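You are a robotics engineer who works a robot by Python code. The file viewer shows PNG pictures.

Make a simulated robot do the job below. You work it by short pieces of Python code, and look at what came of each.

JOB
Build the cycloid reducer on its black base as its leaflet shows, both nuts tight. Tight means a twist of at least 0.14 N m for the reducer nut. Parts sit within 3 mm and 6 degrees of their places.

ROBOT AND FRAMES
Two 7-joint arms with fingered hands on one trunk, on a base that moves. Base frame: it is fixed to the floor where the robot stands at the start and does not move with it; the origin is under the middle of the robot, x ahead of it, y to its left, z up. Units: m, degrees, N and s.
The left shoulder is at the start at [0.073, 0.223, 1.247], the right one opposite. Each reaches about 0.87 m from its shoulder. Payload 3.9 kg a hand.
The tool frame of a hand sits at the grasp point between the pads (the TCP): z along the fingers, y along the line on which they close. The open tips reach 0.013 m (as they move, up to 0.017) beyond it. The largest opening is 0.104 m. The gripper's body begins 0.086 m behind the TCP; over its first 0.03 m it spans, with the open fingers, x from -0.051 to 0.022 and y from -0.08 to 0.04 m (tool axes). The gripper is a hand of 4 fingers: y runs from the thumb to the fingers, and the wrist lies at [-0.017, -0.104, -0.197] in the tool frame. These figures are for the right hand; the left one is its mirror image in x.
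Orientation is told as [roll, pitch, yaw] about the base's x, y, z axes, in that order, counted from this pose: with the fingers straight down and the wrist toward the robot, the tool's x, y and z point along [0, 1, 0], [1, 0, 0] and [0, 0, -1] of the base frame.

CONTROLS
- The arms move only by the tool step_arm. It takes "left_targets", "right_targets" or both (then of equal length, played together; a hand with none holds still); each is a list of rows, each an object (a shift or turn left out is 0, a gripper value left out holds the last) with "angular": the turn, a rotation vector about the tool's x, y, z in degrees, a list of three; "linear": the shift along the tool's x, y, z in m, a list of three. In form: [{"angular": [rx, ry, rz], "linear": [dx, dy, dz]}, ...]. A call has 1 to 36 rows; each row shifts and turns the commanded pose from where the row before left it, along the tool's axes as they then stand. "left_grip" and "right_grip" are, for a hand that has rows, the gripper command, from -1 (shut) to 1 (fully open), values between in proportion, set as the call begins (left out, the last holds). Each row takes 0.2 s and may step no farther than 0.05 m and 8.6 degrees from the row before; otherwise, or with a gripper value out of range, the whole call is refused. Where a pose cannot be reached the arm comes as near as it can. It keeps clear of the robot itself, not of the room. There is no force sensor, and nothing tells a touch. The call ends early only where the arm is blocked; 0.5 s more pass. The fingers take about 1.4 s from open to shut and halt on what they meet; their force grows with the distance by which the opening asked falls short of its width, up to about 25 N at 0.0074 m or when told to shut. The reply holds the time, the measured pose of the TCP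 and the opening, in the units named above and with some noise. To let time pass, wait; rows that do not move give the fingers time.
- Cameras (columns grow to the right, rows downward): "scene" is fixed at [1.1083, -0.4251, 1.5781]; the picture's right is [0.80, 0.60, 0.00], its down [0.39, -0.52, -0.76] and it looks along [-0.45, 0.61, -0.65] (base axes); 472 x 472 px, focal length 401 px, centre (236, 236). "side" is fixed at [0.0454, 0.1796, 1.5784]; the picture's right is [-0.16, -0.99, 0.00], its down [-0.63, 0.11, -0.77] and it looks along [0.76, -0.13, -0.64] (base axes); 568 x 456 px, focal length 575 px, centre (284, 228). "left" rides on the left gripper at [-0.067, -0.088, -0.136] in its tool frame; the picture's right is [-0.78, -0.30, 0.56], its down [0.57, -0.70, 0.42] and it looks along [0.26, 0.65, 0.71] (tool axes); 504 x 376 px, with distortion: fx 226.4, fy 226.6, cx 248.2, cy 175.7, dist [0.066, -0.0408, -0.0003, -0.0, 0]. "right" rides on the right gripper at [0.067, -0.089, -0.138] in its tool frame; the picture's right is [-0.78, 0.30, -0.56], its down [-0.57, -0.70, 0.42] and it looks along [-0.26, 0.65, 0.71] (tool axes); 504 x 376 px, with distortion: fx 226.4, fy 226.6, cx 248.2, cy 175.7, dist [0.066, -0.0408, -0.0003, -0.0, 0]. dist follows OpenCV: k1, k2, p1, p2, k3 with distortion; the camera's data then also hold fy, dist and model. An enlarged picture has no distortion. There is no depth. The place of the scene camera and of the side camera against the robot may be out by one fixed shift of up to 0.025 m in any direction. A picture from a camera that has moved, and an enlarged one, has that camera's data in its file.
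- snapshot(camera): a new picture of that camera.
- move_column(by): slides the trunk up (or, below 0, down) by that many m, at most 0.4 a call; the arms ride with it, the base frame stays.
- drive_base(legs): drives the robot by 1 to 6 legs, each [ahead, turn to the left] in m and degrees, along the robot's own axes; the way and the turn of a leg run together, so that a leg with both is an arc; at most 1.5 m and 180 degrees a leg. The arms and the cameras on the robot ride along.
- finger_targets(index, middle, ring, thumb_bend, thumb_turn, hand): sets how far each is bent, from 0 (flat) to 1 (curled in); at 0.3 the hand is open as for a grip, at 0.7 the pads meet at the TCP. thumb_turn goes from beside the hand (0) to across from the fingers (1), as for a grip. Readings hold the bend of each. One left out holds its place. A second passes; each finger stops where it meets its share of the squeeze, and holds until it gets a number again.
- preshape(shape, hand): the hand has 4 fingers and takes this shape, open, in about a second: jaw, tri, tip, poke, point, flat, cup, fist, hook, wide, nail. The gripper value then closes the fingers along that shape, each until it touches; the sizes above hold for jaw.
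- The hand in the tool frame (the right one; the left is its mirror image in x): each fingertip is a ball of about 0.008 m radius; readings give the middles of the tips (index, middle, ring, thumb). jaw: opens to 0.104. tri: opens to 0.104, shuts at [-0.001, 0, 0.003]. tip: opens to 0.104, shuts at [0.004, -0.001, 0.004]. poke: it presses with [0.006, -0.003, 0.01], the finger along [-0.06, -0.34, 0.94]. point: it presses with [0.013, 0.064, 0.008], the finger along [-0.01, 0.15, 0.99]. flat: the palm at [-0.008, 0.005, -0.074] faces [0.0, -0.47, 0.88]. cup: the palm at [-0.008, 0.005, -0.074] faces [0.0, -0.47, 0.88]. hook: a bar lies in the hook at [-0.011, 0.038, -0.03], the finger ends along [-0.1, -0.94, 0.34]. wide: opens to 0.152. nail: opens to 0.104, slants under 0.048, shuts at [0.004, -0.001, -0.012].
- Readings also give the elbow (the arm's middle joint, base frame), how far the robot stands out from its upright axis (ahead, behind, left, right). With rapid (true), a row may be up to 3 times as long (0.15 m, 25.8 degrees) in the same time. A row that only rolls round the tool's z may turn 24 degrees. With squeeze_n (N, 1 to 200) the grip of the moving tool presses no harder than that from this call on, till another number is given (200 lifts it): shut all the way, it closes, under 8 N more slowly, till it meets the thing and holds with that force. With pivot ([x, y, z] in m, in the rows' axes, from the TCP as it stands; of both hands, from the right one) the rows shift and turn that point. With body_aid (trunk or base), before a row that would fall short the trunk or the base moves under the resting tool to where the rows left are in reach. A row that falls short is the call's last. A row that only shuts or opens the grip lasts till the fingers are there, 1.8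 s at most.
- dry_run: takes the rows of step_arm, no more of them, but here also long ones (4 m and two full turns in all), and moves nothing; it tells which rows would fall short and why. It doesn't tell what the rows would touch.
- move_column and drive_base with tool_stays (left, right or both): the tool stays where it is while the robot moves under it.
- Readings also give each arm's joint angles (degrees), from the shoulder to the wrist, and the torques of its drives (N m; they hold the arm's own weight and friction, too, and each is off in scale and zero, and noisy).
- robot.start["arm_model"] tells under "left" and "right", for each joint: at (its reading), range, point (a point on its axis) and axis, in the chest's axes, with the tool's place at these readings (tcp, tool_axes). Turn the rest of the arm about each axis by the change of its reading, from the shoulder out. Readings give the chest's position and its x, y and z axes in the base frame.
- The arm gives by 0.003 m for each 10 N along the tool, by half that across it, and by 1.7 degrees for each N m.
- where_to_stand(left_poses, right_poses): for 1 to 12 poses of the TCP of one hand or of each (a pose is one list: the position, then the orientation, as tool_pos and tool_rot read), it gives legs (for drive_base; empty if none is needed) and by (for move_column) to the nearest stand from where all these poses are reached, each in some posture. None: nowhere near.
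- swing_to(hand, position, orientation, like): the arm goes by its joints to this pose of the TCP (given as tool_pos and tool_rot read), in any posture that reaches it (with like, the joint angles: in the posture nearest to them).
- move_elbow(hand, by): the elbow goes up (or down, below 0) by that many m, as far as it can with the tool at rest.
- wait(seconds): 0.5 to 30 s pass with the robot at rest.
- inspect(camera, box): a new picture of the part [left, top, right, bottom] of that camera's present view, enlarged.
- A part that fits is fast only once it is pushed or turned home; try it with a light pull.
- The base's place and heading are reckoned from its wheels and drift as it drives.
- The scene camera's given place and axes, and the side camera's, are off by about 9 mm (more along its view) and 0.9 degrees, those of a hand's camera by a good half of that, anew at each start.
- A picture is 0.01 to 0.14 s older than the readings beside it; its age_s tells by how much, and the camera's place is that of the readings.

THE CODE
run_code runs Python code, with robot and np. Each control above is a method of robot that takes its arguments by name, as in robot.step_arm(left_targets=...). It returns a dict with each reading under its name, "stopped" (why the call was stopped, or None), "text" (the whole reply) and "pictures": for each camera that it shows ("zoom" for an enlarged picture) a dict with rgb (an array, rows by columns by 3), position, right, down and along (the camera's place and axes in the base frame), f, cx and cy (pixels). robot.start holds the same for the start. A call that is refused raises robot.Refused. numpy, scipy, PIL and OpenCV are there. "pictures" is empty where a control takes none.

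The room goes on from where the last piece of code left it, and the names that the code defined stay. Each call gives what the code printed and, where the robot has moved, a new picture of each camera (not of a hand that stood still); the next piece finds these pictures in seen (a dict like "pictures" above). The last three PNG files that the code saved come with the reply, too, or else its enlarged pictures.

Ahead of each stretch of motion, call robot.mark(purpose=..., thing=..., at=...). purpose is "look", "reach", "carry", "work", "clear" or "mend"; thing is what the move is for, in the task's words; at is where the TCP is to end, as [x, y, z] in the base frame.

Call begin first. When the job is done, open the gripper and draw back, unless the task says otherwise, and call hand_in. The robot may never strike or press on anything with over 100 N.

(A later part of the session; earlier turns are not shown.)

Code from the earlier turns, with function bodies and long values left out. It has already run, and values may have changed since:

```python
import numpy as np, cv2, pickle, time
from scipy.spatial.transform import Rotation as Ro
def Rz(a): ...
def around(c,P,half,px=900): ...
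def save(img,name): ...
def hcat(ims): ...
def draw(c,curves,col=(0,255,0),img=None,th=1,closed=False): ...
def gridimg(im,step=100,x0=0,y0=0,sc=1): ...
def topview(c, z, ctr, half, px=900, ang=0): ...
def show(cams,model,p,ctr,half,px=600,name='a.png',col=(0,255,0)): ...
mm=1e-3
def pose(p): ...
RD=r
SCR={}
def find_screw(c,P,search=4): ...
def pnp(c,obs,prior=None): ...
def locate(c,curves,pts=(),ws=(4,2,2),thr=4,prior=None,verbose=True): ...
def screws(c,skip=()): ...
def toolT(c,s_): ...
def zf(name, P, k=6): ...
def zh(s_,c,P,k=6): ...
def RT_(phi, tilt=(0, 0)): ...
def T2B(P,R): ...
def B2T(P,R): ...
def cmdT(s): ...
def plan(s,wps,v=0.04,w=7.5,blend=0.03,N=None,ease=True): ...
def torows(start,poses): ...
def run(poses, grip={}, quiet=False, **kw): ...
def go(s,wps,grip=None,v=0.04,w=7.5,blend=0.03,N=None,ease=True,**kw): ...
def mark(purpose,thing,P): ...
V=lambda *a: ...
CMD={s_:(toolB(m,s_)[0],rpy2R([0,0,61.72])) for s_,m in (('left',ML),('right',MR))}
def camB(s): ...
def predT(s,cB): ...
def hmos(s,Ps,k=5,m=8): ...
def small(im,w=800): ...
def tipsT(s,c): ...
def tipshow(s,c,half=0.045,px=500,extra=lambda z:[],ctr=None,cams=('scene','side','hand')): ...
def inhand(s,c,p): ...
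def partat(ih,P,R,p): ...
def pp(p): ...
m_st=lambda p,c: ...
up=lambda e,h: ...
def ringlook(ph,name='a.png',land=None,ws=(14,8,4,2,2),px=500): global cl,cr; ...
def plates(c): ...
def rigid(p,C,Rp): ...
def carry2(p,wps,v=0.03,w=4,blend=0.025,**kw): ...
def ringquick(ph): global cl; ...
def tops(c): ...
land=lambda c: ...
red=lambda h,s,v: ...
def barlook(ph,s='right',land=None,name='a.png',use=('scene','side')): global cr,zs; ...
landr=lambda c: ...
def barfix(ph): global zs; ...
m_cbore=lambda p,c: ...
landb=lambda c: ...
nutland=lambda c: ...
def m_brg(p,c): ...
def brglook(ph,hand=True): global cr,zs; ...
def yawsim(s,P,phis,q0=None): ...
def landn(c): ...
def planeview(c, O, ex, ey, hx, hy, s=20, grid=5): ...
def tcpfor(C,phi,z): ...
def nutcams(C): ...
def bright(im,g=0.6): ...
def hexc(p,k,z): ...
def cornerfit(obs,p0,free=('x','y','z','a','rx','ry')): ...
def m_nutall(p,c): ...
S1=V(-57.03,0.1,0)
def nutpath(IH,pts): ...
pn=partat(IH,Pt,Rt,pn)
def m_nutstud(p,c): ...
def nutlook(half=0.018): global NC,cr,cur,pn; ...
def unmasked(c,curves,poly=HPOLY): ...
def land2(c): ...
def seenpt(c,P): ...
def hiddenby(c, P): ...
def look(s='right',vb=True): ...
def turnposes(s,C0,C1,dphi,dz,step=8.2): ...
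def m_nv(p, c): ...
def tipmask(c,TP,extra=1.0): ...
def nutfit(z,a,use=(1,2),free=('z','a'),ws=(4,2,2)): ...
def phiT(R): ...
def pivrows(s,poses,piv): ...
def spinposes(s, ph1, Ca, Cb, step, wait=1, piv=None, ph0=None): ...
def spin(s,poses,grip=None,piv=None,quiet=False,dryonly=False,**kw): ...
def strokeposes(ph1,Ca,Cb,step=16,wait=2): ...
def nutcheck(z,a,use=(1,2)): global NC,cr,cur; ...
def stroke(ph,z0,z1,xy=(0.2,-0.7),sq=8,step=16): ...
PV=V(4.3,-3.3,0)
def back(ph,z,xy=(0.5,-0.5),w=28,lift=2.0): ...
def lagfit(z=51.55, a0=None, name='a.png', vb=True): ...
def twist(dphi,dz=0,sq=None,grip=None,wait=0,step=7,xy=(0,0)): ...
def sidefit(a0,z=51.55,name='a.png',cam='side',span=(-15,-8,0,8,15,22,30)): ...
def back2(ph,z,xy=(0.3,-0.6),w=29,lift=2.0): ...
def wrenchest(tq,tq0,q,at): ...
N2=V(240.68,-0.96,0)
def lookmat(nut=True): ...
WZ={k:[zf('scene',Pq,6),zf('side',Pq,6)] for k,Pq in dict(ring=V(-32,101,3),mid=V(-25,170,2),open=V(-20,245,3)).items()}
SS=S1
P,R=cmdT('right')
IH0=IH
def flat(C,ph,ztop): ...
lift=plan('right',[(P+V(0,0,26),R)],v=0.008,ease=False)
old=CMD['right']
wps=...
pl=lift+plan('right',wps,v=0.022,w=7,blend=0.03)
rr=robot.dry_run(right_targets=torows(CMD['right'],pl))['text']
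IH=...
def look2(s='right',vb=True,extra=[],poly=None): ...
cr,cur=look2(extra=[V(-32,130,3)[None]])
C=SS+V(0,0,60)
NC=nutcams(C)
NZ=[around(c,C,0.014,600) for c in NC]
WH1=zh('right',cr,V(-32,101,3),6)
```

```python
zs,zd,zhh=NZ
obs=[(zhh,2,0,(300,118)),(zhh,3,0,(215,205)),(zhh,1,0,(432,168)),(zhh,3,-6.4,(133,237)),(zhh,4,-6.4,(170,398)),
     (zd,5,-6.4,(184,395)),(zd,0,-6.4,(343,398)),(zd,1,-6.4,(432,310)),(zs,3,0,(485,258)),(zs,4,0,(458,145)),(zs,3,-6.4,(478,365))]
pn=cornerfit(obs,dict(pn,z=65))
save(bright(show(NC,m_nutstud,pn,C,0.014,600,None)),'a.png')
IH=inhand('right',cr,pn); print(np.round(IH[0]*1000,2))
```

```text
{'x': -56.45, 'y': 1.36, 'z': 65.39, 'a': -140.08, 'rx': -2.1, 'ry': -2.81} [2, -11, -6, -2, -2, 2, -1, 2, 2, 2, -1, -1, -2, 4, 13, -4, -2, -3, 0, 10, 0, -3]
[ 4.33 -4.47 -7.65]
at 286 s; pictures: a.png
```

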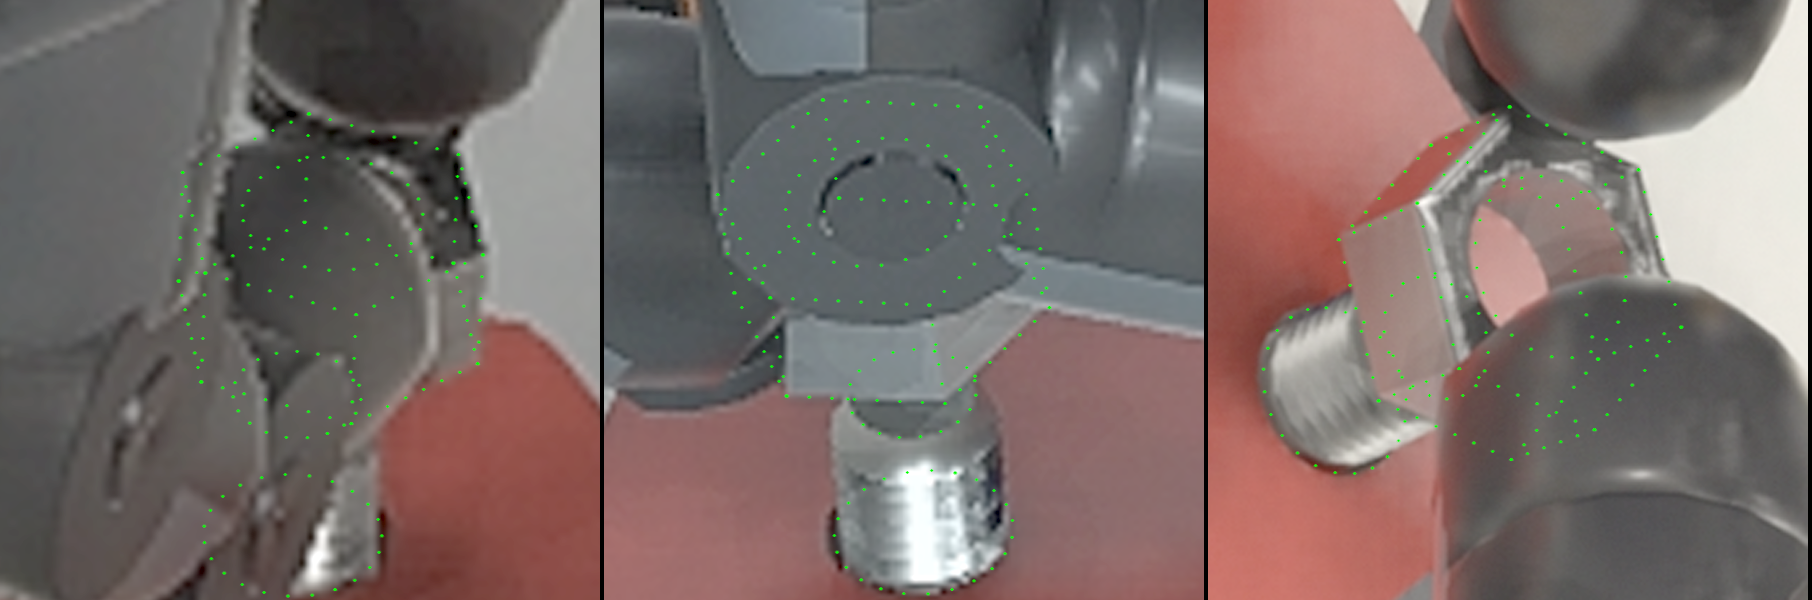

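```python
def relmove(p,C,Rp):
    C0,Rp0=pose(p); Q=Rp@Rp0.T; P,R=cmdT('right'); return C+Q@(P-C0),Q@R
w1=relmove(pn,SS+V(0,0,63),Rz(pn['a'])); w2=relmove(pn,SS+V(0,0,60.6),Rz(pn['a']))
mark('carry','nut',w2[0]-V(0,0,3.5))
go('right',[w1,w2],v=0.002,w=2,blend=0.001)
def nutlook(half=0.018):
    global cr,cur,pn,NC
    cr,cur=look2(); Pt,Rt=toolT(cr,'right'); pn=partat(IH,Pt,Rt,pn); print('nut if rigid',pp(pn))
    C=SS+V(0,0,55); NC=nutcams(C)
    save(bright(show(NC,m_nutstud,pn,C,half,600,None)),'a.png')
nutlook()
```

```text
right t 287.0 stopped None cmdT [-59.2  -6.4  53.4] read-cmd [1.5 1.1 1.2] [ 0.13  0.05 -0.24] w 0.0065 q [86.8, 4.9, -84.4, 57.7, 111.2, -104.0, -143.2]
   tips [[8.5, 7.7, -11.3], [-11.0, -3.0, -54.9], [-30.7, -5.9, -61.6], [-0.3, -14.9, -12.9]] bend [0.75, 0.99, 1.0, 0.5, 1.0] tq [21.79, 3.59, 8.87, -1.28, -0.53, -0.37, 0.06]
locate: shift [ 0.35 -0.41  0.36] turn [ 0.05  0.07 -0.03] n 261 3 med 0.21 sd [0.11 0.14 0.12]
[('C1', 0.61), ('B3', 0.63), ('B4', 0.66)] [1.  2.4 2.5] 
 seen-cmd [0.52 0.9  0.23] [ 0.01 -0.05 -0.28] seen [-58.65  -5.52  53.65]
nut if rigid {'x': -56.74, 'y': 0.22, 'z': 61.43, 'a': -140.09, 'rx': 0.16, 'ry': -0.03}
at 287 s; pictures: scene, right, side, a.png
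```

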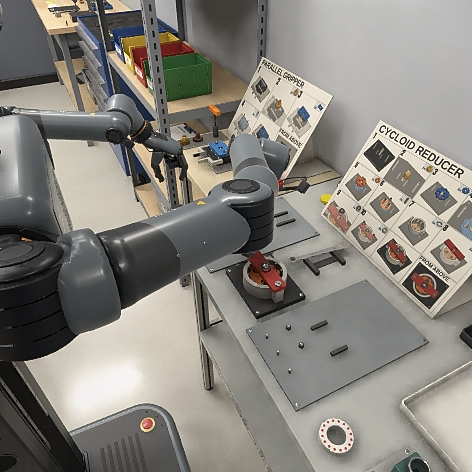

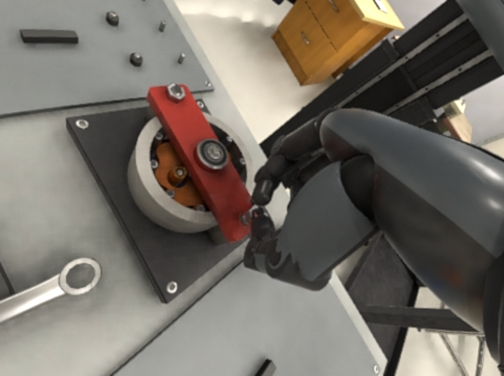

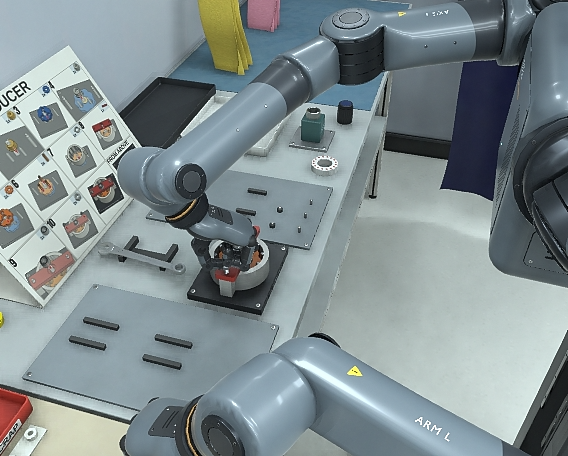

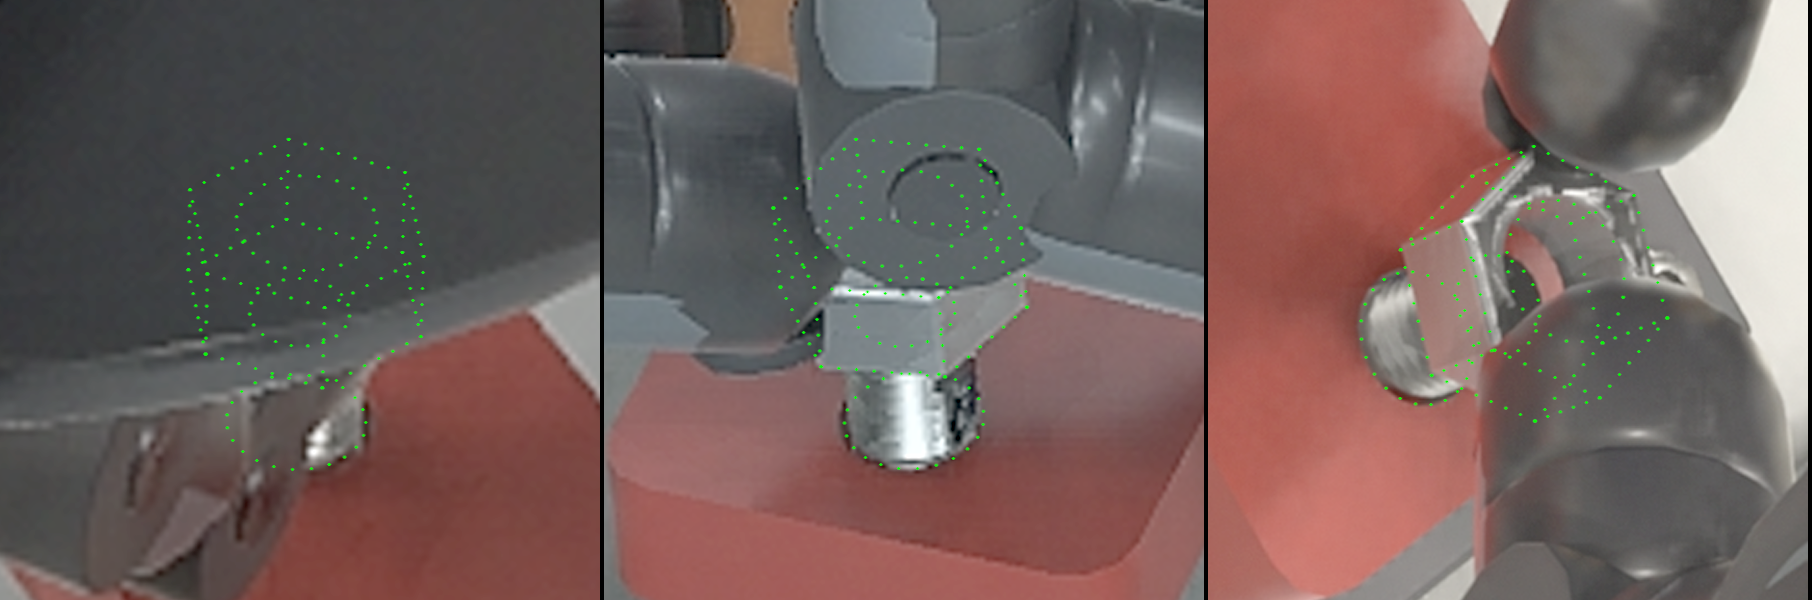

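```python
P,R=cmdT('right')
go('right',[(P+V(-0.25,-0.1,-1.5),R),(P+V(-0.25,-0.1,-5.2),R)],v=0.0015,blend=0.001)
nutlook()
```

```text
right t 288.1 stopped None cmdT [-59.4  -6.5  48.2] read-cmd [1.  0.8 1.5] [ 0.09 -0.08 -0.24] w 0.0061 q [87.1, 4.2, -85.7, 56.8, 112.0, -103.2, -143.8]
   tips [[8.5, 7.7, -11.3], [-11.0, -3.0, -54.9], [-30.7, -5.9, -61.6], [-0.3, -14.9, -12.9]] bend [0.75, 0.99, 1.0, 0.5, 1.0] tq [21.53, 3.78, 8.11, -1.13, -0.37, -0.05, 0.06]
locate: shift [ 0.58 -0.31  0.33] turn [ 0.01  0.14 -0.03] n 250 3 med 0.22 sd [0.12 0.16 0.12]
[('C1', 0.61), ('B3', 0.61), ('B4', 0.63)] [0.7 2.9 2.6] 
 seen-cmd [-0.04  0.68  0.97] [-0.07 -0.08 -0.27] seen [-59.46  -5.84  49.2 ]
nut if rigid {'x': -57.55, 'y': -0.09, 'z': 56.97, 'a': -140.08, 'rx': 0.07, 'ry': -0.06}
at 288 s; pictures: scene, right, side, a.png
```

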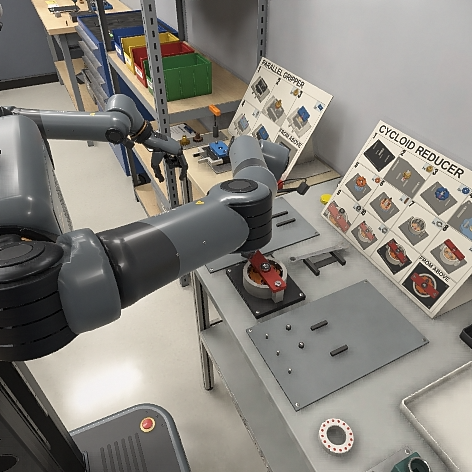

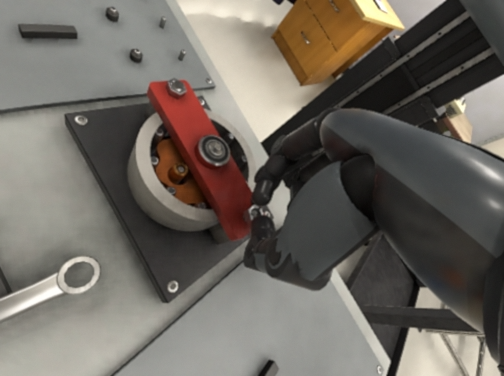

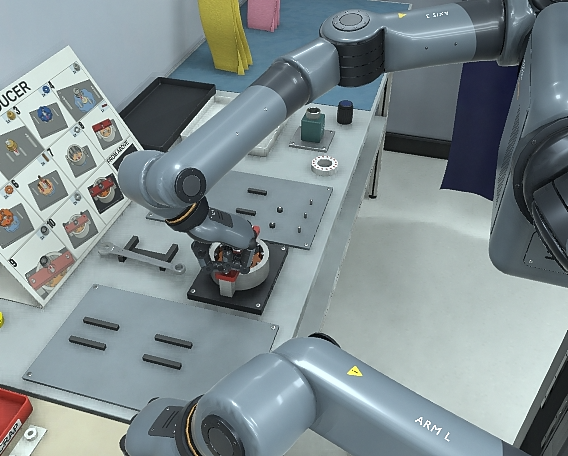

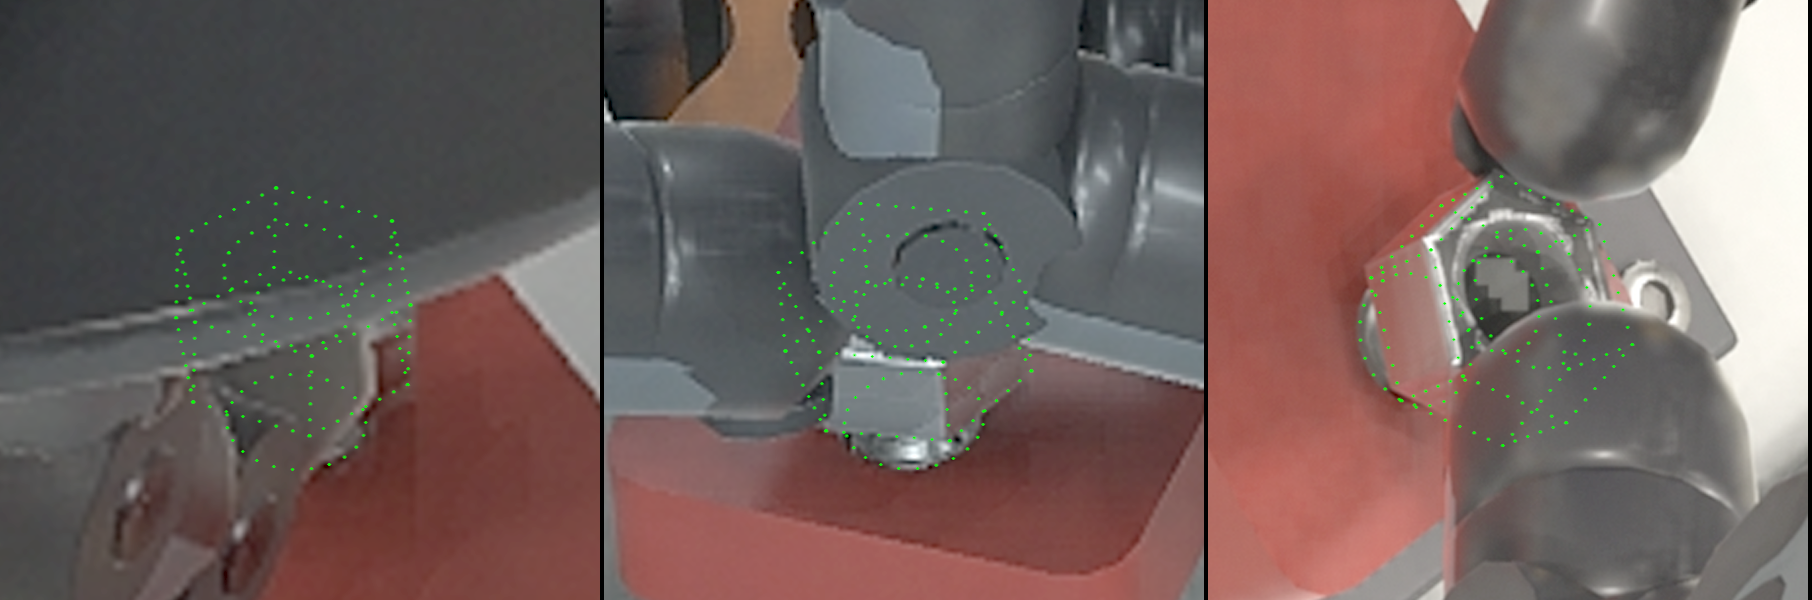

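```python
ps=turnposes('right',SS+V(-0.3,-0.8,0),SS+V(0.2,-0.8,0),-238,-1.8,step=8.3); print(len(ps))
rr=robot.dry_run(right_targets=torows(CMD['right'],ps))['text']; print(rr[:200])
if rr.startswith('every row'):
    mark('work','nut',B2T(*ps[-1])[0])
    run({'right':ps})
    def nutcheck(z,a,use=(1,2)):
        global cr,cur,NC
        cr,cur=look2(); NC=nutcams(SS+V(0,0,53))
        out=[nutfit(z,a,u) for u in ([(i,) for i in use]+[use] if len(use)>1 else [use])]
        print('phi',round(phiT(cmdT('right')[1]),1),'tips',np.round(tipsT('right',cr)[[0,3]]*1000,1).tolist()); return out[-1]
    pf=nutcheck(55.6,-17)
else: save(np.zeros((8,8,3),np.uint8),'a.png')
```

```text
30
every row is in reach
right fingertips at the last pose, as now bent (base frame): [[0.718, 0.157, 0.934], [0.722, 0.138, 0.978], [0.731, 0.121, 0.986], [0.704, 0.137, 0.936]]
right t 294.4 stopped None cmdT [-50.8   0.6  46.4] read-cmd [-0.7  0.9  1.4] [0.4  0.28 0.13] w 0.0065 q [81.8, 23.7, -94.4, 104.5, 51.2, -91.2, 128.7]
   tips [[8.5, 7.7, -11.3], [-10.9, -2.9, -55.4], [-29.9, -4.8, -62.8], [0.7, -16.0, -12.6]] bend [0.75, 1.0, 1.0, 0.5, 1.0] tq [18.47, 2.13, 11.01, 0.64, -0.89, 0.17, 0.13]
locate: shift [-0.92  0.83  1.08] turn [-0.2  -0.08 -0.12] n 395 5 med 0.35 sd [0.08 0.1  0.14]
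[('A3', 0.86), ('C1', 0.63), ('C4', 0.86), ('B1', 0.59), ('B4', 0.7)] [0.9 7.6 0.7 0.9 2.3] 
 seen-cmd [-0.85  1.33  1.53] [0.21 0.23 1.14] seen [-51.63   1.95  47.96]
{'z': 55.57, 'a': -16.25} n [42] med 0.19 in 0.88
{'z': 55.17, 'a': -17.78} n [36] med 0.22 in 0.72
{'z': 55.54, 'a': -17.08} n [42, 35] med 0.37 in 0.79
phi 62.0 tips [[-55.6, 13.3, 58.7], [-59.4, -11.3, 61.4]]
at 294 s; pictures: scene, right, side, a.png
```

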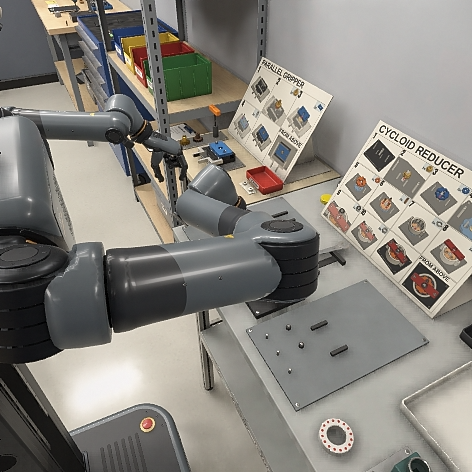

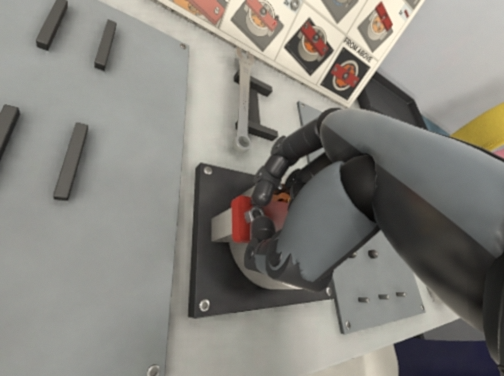

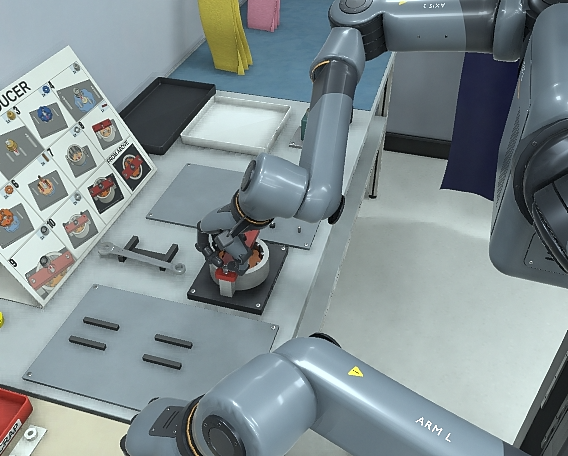

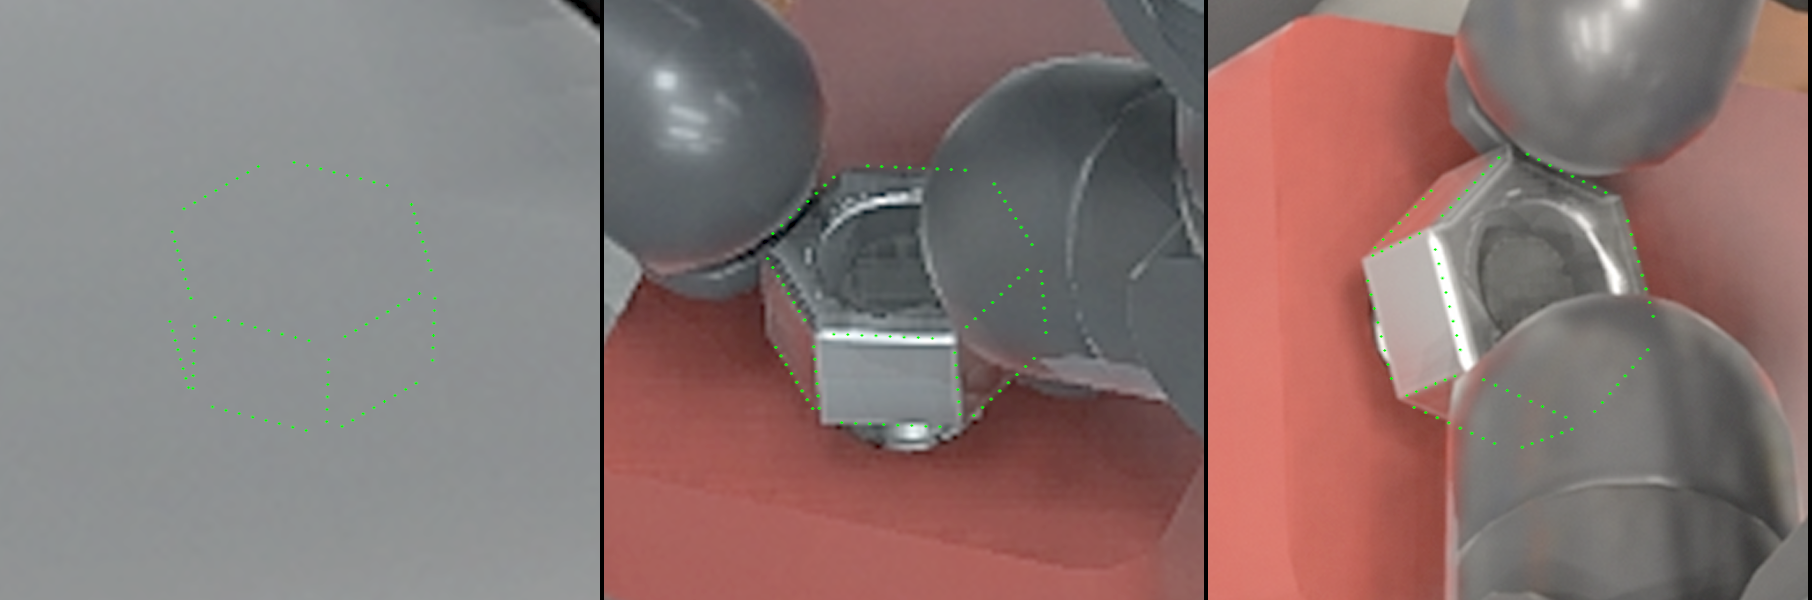

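```python
def cycle(zt,a,z0,z1,first=False):
    ph=a+76.5+240
    if not back(ph,z0,xy=(-0.2,-0.7),w=29,lift=1.8): return None
    if not stroke(ph-240,z0-0.2,z1,xy=(0.3,-0.8)): return None
    return nutcheck(zt-0.83,a,use=(1,))
zt,a=55.55,-17
for z0,z1 in ((46.0,45.2),(45.0,44.3)):
    pf=cycle(zt,a,z0,z1)
    if pf is None: save(np.zeros((8,8,3),np.uint8),'a.png'); break
    if abs(pf['z']-(zt-0.83))>0.4: print('height off'); break
    zt-=0.83; a=0.5*(a+pf['a'])
```

```text
back q [92.3, -6.2, -121.4, 23.3, -41.1, 105.3, 7.1]
right t 304.5 stopped None cmdT [-51.4  -0.   45.2] read-cmd [1.6 2.  3.2] [ 0.19 -0.28 -0.18] w 0.0059 q [116.5, 12.4, -121.7, 105.9, 75.6, -64.1, 148.3]
   tips [[8.4, 6.8, -11.7], [-12.1, -1.7, -57.0], [-29.6, -4.8, -63.3], [0.4, -16.3, -12.8]] bend [0.75, 1.0, 1.0, 0.5, 1.0] tq [16.0, 6.18, 5.79, -3.46, -0.35, -0.15, 0.08]
locate: shift [-0.93  0.73  1.06] turn [-0.18 -0.08 -0.13] n 382 5 med 0.29 sd [0.07 0.09 0.12]
[('A3', 0.88), ('C1', 0.65), ('C4', 0.89), ('B1', 0.61), ('B4', 0.7)] [0.8 6.3 0.8 1.1 2.6] 
 seen-cmd [0.38 2.05 2.8 ] [ 0.44 -0.3  -0.26] seen [-50.98   2.01  48.  ]
{'z': 54.74, 'a': -19.67} n [42] med 0.18 in 0.79
phi 59.5 tips [[-54.8, 12.1, 59.8], [-59.7, -11.9, 60.7]]
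back q [91.9, -7.0, -124.7, 21.9, -37.4, 104.6, 7.5]
right t 314.6 stopped None cmdT [-51.3  -0.2  44.3] read-cmd [1.2 1.2 2.3] [-0.01 -0.41 -0.44] w 0.0059 q [115.5, 12.9, -120.5, 105.5, 76.2, -66.0, 148.3]
   tips [[7.5, 7.5, -11.5], [-11.0, -3.0, -57.2], [-29.6, -5.0, -63.7], [-0.2, -16.0, -13.2]] bend [0.75, 1.0, 1.0, 0.5, 1.0] tq [16.56, 5.91, 6.06, -4.28, -0.36, -0.36, 0.07]
locate: shift [-0.98  1.06  0.64] turn [-0.18 -0.13 -0.16] n 320 5 med 0.31 sd [0.07 0.09 0.12]
[('A3', 0.85), ('C1', 0.65), ('C4', 0.87), ('B1', 0.59), ('B4', 0.7)] [0.8 6.  0.9 1.9 2.6] 
 seen-cmd [0.75 2.25 2.07] [ 0.06 -0.42 -0.18] seen [-50.58   2.08  46.37]
{'z': 53.95, 'a': -21.68} n [40] med 0.27 in 0.88
phi 58.2 tips [[-53.1, 12.4, 57.9], [-59.0, -11.6, 59.5]]
at 315 s; pictures: scene, right, side, a.png
```

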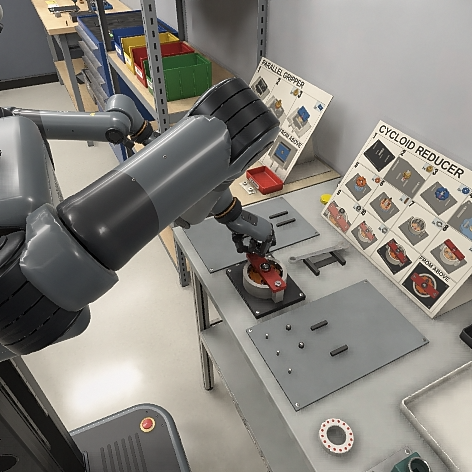

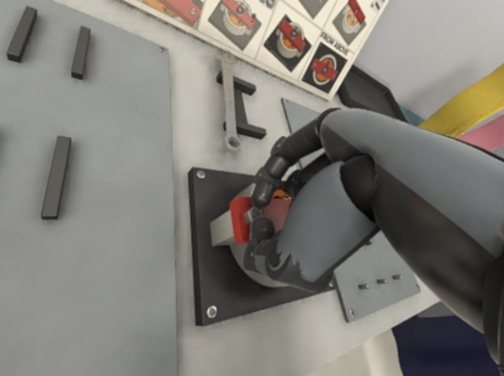

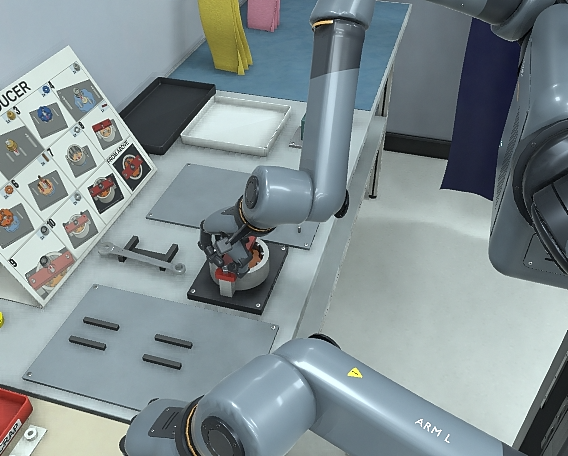

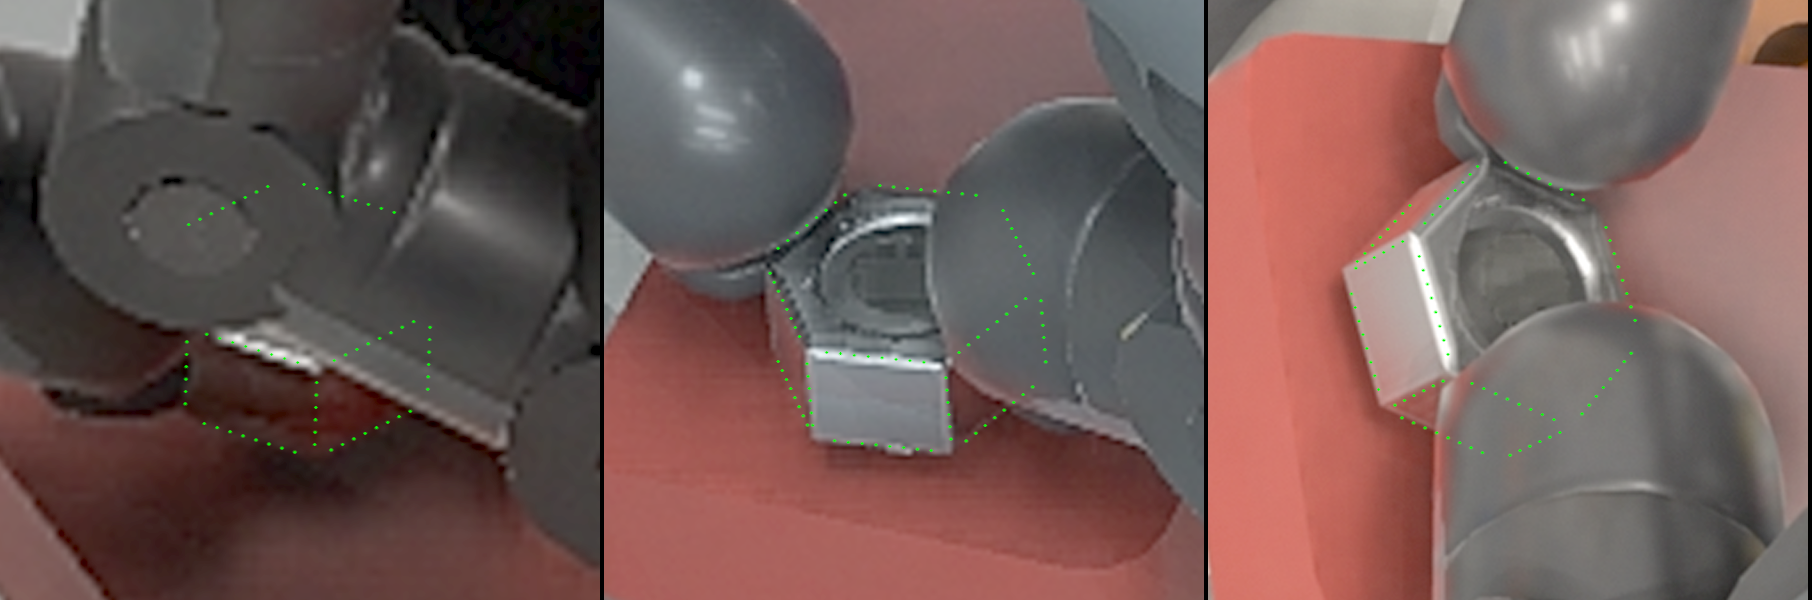

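```python
zt,a=53.95,-20.5
for z0,z1 in ((44.3,43.6),(44.0,43.3)):
    pf=cycle(zt,a,z0,z1)
    if pf is None: save(np.zeros((8,8,3),np.uint8),'a.png'); break
    if abs(pf['z']-(zt-0.83))>0.4: print('height off'); break
    zt-=0.83; a=0.5*(a+pf['a'])
```

```text
back q [91.3, -5.6, -119.7, 23.2, -41.3, 104.8, 10.3]
right t 324.2 stopped None cmdT [-51.3  -0.4  43.6] read-cmd [0.8 1.  2.7] [ 0.06 -0.46 -0.48] w 0.0061 q [113.6, 13.1, -118.7, 104.6, 76.5, -68.9, 148.7]
   tips [[7.9, 7.4, -12.1], [-11.6, -2.2, -57.3], [-29.7, -5.5, -64.5], [0.3, -15.5, -13.9]] bend [0.75, 1.0, 1.0, 0.5, 1.0] tq [17.18, 6.01, 7.63, -3.62, -0.45, -0.19, 0.03]
locate: shift [-1.1   0.87  0.77] turn [-0.16 -0.14 -0.15] n 358 5 med 0.31 sd [0.06 0.09 0.11]
[('A3', 0.86), ('C1', 0.64), ('C4', 0.83), ('B1', 0.59), ('B4', 0.7)] [0.9 5.8 0.9 1.1 3. ] 
 seen-cmd [0.08 1.3  2.58] [ 0.24 -0.48 -0.46] seen [-51.24   0.93  46.18]
{'z': 53.08, 'a': -26.6} n [40] med 0.27 in 0.8
phi 56.0 tips [[-53.7, 11.4, 58.3], [-60.4, -11.7, 60.0]]
back q [91.2, -5.4, -121.2, 22.8, -38.2, 104.2, 12.6]
right t 334.1 stopped None cmdT [-51.3  -0.7  43.3] read-cmd [1.3 0.3 1.5] [ 0.08 -0.25 -0.53] w 0.0044 q [113.0, 12.3, -118.4, 103.3, 78.3, -70.1, 150.3]
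   tips [[8.2, 8.5, -11.7], [-11.2, -2.0, -58.3], [-30.0, -5.5, -63.6], [0.0, -15.1, -12.6]] bend [0.75, 1.0, 1.0, 0.5, 1.0] tq [16.32, 6.07, 5.87, -3.59, -0.35, -0.28, 0.05]
locate: shift [-0.87  0.75  0.84] turn [-0.17 -0.1  -0.12] n 348 5 med 0.26 sd [0.06 0.1  0.1 ]
[('A3', 0.86), ('C1', 0.65), ('C4', 0.88), ('B1', 0.58), ('B4', 0.7)] [0.7 6.1 0.8 0.8 2.5] 
 seen-cmd [1.04 0.89 2.42] [ 0.08 -0.33 -0.33] seen [-50.27   0.23  45.72]
{'z': 52.26, 'a': -26.89} n [46] med 0.31 in 0.85
phi 52.9 tips [[-51.7, 11.9, 57.4], [-59.5, -11.8, 58.3]]
at 334 s; pictures: scene, right, side, a.png
```

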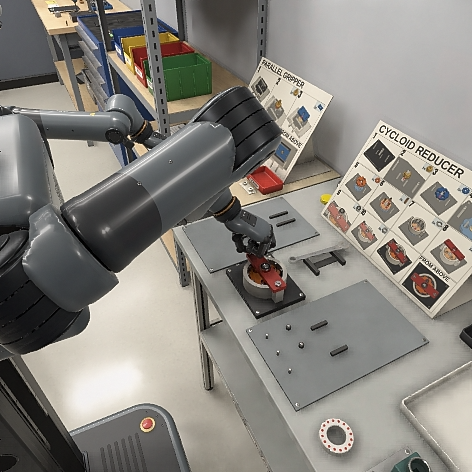

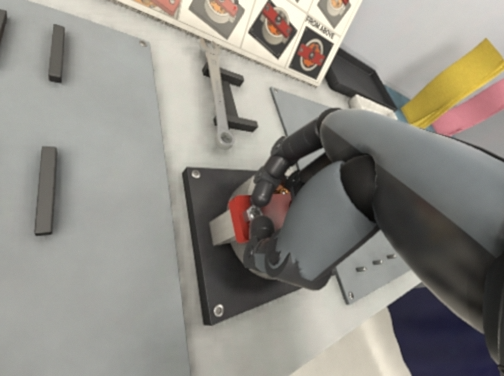

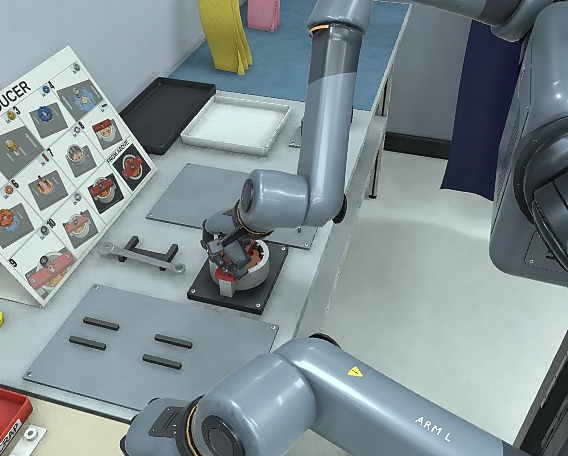

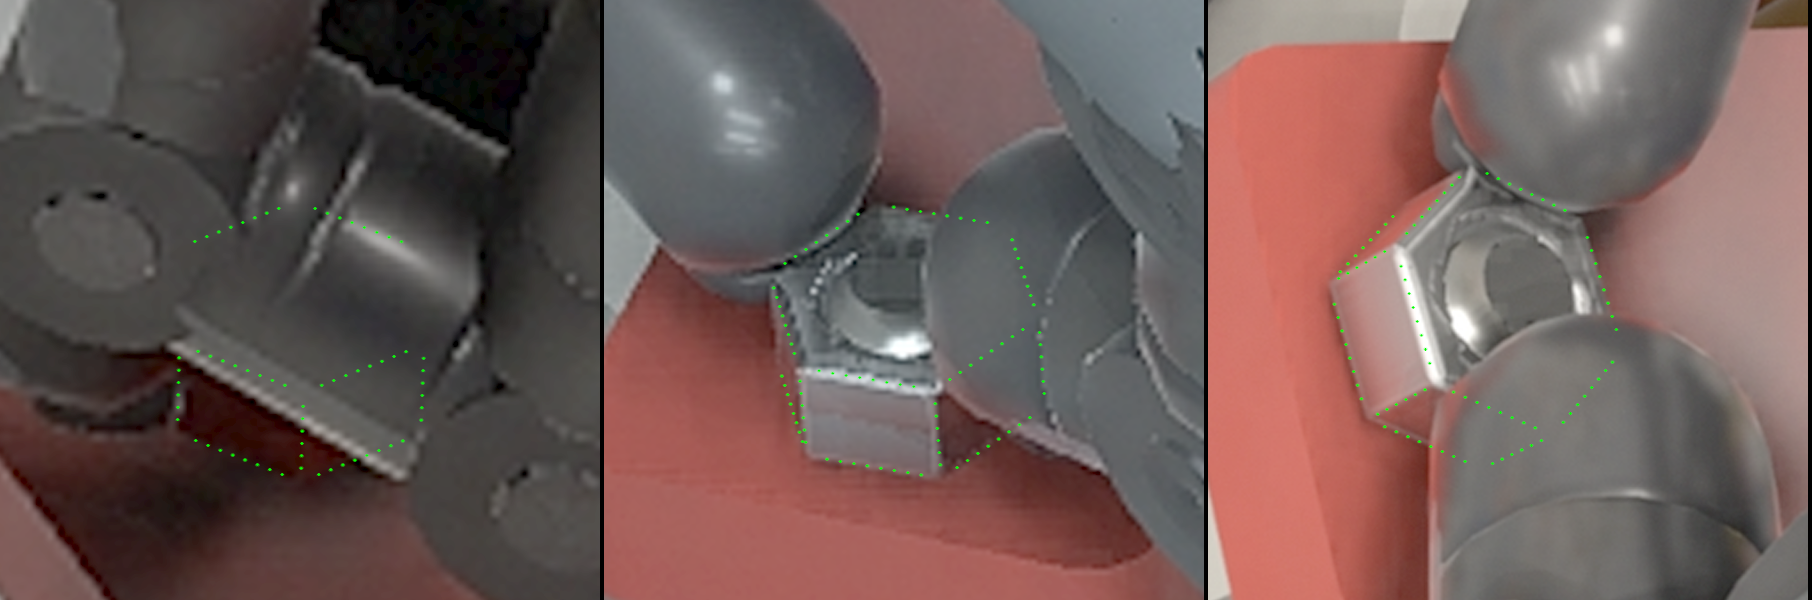

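```python
ok=back(291.5,43.9,xy=(-0.2,-0.7),w=29,lift=1.8) and stroke(51.5,43.6,42.2,xy=(0.0,-0.8),sq=10)
if ok:
    pf=nutcheck(51.45,-27,use=(1,)); p=sidefit(-27,z=51.45,span=(0,4,8,15))
else: save(np.zeros((8,8,3),np.uint8),'a.png')
```

```text
back q [90.0, -6.5, -122.7, 20.3, -36.7, 104.6, 12.7]
right t 344.1 stopped None cmdT [-51.6  -0.8  42.2] read-cmd [1.  0.9 3.7] [ 0.43 -0.28 -0.48] w 0.0041 q [111.8, 12.6, -117.0, 102.7, 78.3, -72.3, 150.7]
   tips [[7.8, 6.9, -10.8], [-10.3, -2.6, -57.5], [-30.1, -5.2, -63.6], [0.2, -14.9, -13.5]] bend [0.75, 1.0, 1.0, 0.5, 1.0] tq [17.22, 6.21, 7.03, -3.98, -0.64, -0.25, 0.03]
locate: shift [-0.86  1.04  1.03] turn [-0.22 -0.05 -0.17] n 355 5 med 0.24 sd [0.06 0.08 0.1 ]
[('A3', 0.87), ('C1', 0.64), ('C4', 0.87), ('B1', 0.59), ('B4', 0.71)] [0.9 6.1 1.1 1.3 2.5] 
 seen-cmd [0.76 1.39 2.79] [ 0.28 -0.21 -0.61] seen [-50.85   0.6   44.99]
{'z': 51.47, 'a': -28.84} n [31] med 0.3 in 0.97
phi 51.5 tips [[-52.6, 10.8, 55.8], [-60.5, -10.9, 58.4]]
phi 51.5 nut a -28.8 z 51.46 lag -3.8 [(27, -28.8), (27, -28.8), (27, -28.6), (15, -12.4)]
at 344 s; pictures: scene, side, a.png
```

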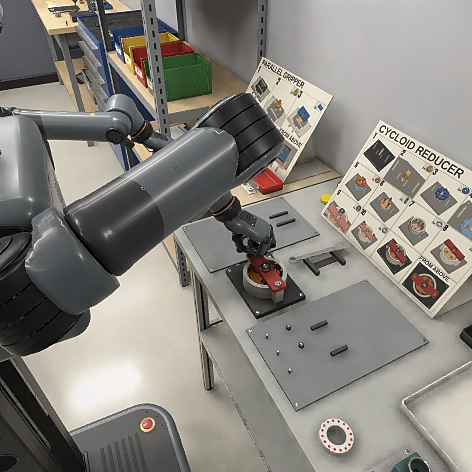

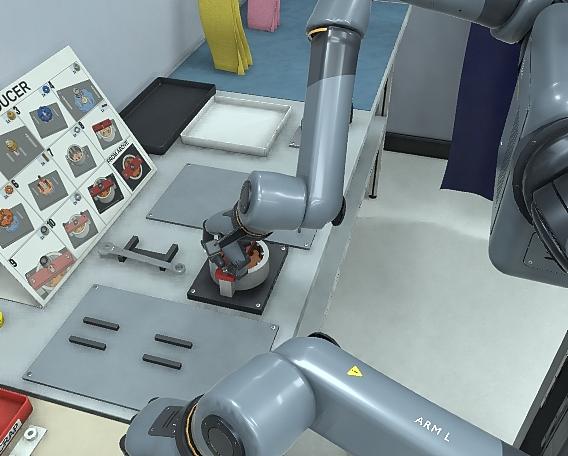

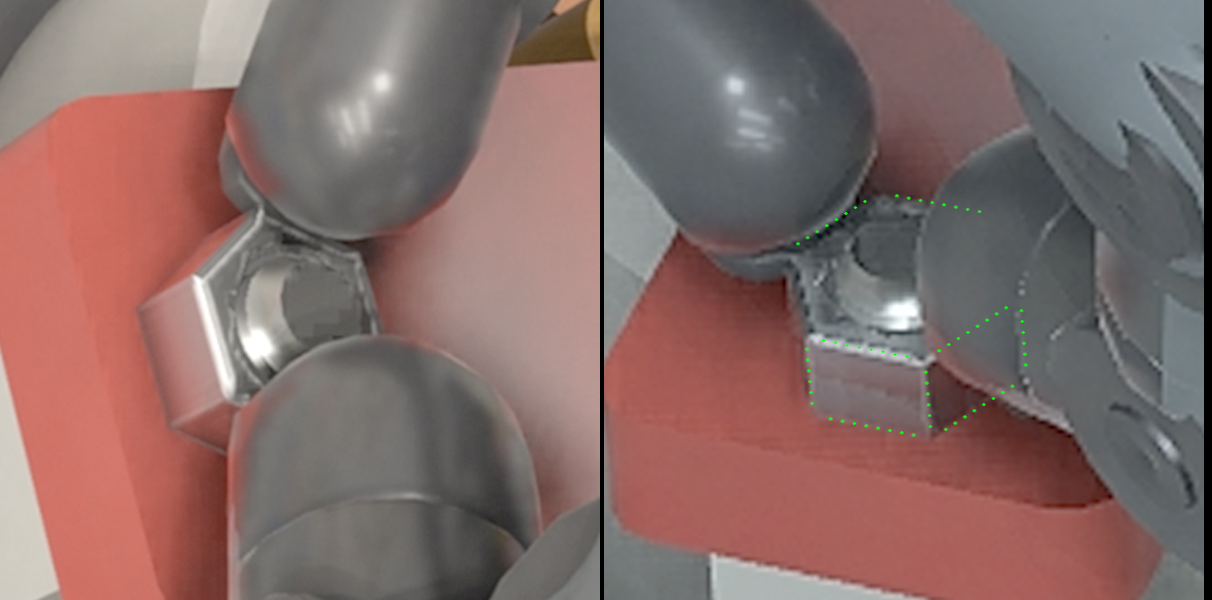

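```python
ok=back2(230,43.9,xy=(-0.2,-0.7))
if ok:
    P,R=cmdT('right'); C=P+R@PV
    ps=[T2B(P,R)]*2+[T2B(P-V(0,0,1.6),R)]; old=CMD['right']; CMD['right']=ps[-1]
    ps+=spinposes('right',95,SS+V(0.0,-0.8,40.8),SS+V(0.0,-0.8,40.4),14,wait=0); CMD['right']=old
    rr=robot.dry_run(right_targets=pivrows('right',ps,PV),pivot=[float(x) for x in PV])['text']; print(rr[:100])
    if rr.startswith('every row'):
        mark('work','nut',B2T(*ps[-1])[0]); spin('right',ps,grip=-1,squeeze_n=20)
p=sidefit(16,z=51.15,span=(0,4,8,15,22,30))
```

```text
right t 347.1 stopped None cmdT [-62.6  -0.4  43.9] read-cmd [-0.4  2.8 -0.2] [-0.11  0.16 -0.28] w 0.0282 q [97.4, 16.8, -127.0, 57.8, -6.8, 66.1, 57.5]
   tips [[8.1, 21.8, -11.3], [-12.2, -3.2, -46.1], [-31.1, -6.9, -53.5], [1.0, -23.2, -12.5]] bend [0.71, 0.93, 0.95, 0.5, 1.0] tq [23.44, 5.13, 7.18, -6.53, 0.76, 0.38, 0.13]
every row is in reach
right fingertips at the last pose, as now bent (base frame): [[0.714, 0.171, 0
right t 351.4 stopped None cmdT [-53.    3.   40.4] read-cmd [2.8 8.5 2.5] [ 0.18 -0.03 -0.68] w 0.0002 q [113.1, 23.4, -127.5, 112.4, 45.1, -48.0, 132.1]
   tips [[6.5, 3.3, -13.3], [-11.4, -3.5, -57.2], [-29.3, -3.6, -64.0], [-2.1, -3.8, -15.9]] bend [0.77, 1.0, 1.0, 0.56, 1.0] tq [15.79, 0.91, 9.93, 4.4, -0.42, 1.16, -0.04]
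phi 95.0 nut a 37.9 z 51.33 lag 19.4 [(46, 37.9), (46, 37.9), (46, 38.0), (29, 33.3)]
at 351 s; pictures: scene, right, side, a.png
```

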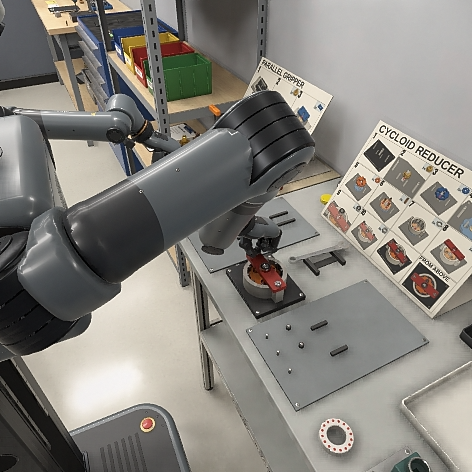

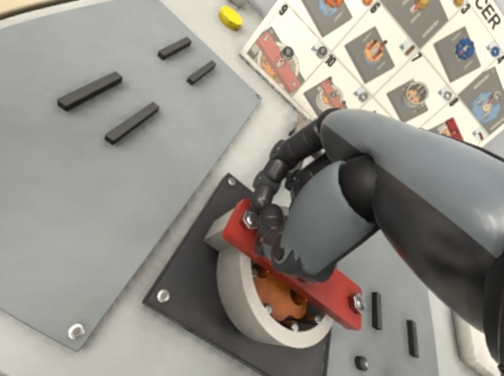

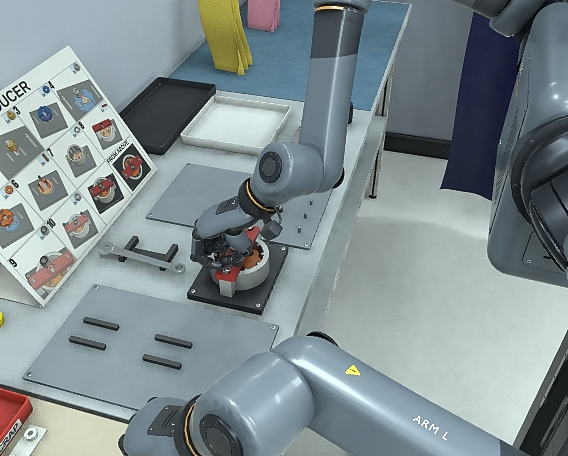

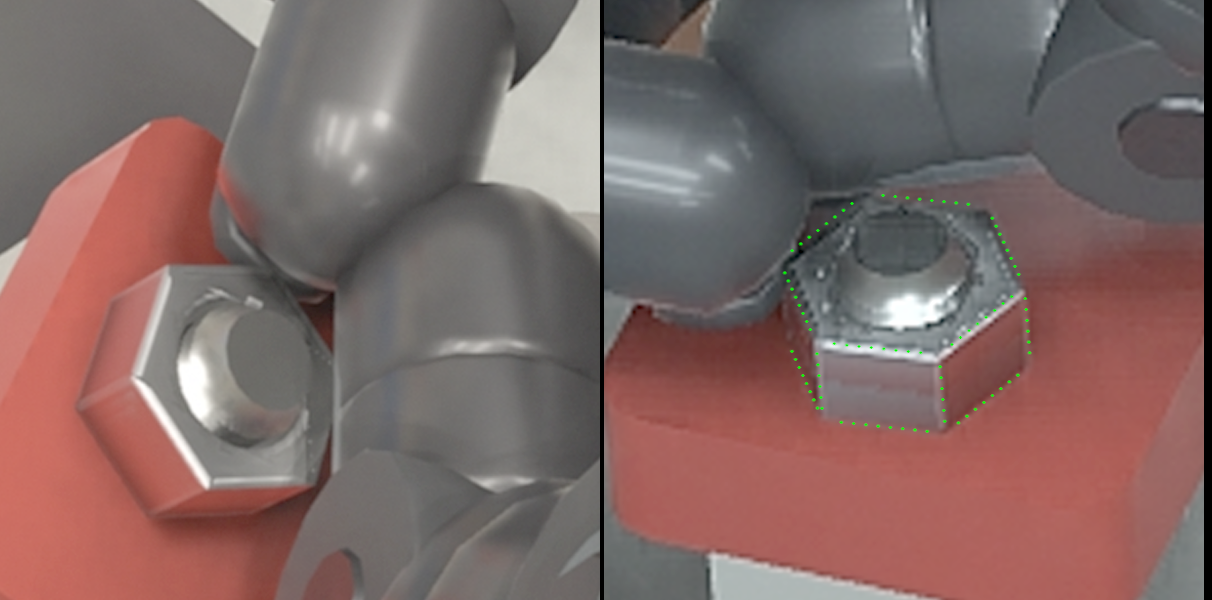

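```python
print(RD['text'].split('right_tool_pos')[1][:900])
cr,cur=look2(); print(np.round(tipsT('right',cr)*1000,1))
save(tipshow('right',cr,0.04,560,ctr=SS+V(5,0,55)),'b.png')
NC=nutcams(SS+V(0,0,50))
for use in ((1,),(2,)): pf=nutfit(51.3,38,use)
```

```text
: [0.7206, 0.1538, 0.9181]
right_tool_rot: [0.0, -0.2, 68.5]
right_width: 0.0002
right_shape: nail
right_bend: [0.77, 1.0, 1.0, 0.56, 1.0]
right_fingertips: [[0.0065, 0.0033, -0.0133], [-0.0114, -0.0035, -0.0572], [-0.0293, -0.0036, -0.064], [-0.0021, -0.0038, -0.0159]]
right_joint angles: [113.1, 23.4, -127.5, 112.4, 45.1, -48.0, 132.1]
right_joint torques: [15.79, 0.91, 9.93, 4.4, -0.42, 1.16, -0.04]
right_elbow: [0.8858, -0.1029, 1.3694]
right joints allow a turn about the tool's z of: [100.0, -220.0]
trunk travel left (down, up): [-0.7, 0.24]
robot x, y, heading: [0.5451, -0.3297, 62.1]
stands out: [0.556, 0.241, 0.555, 0.283]
chest position: [0.5472, -0.3282, 1.2477]
chest axes: [[0.4747, 0.8802, -0.0019], [-0.8802, 0.4747, 0.0006], [0.0015, 0.0014, 1.0]]
locate: shift [1.88 0.88 1.71] turn [-0.24  0.54 -0.04] n 239 4 med 0.21 sd [0.31 0.18 0.3 ]
[('A2', 0.63), ('A3', 0.91), ('B1', 0.61), ('B4', 0.78)] [2.  1.7 4.2 3.7] 
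 seen-cmd [3.16 8.55 2.85] [-0.    0.66 -0.65] seen [-49.87  11.51  43.25]
[[-56.5  14.3  56.6]
 [-37.6   8.9 100.3]
 [-19.7  10.1 106.9]
 [-47.3   7.9  59.1]]
{'z': 51.37, 'a': 37.79} n [71] med 0.33 in 0.79
{'z': 50.96, 'a': 39.2} n [29] med 0.47 in 0.69
at 351 s; pictures: b.png, a.png
```

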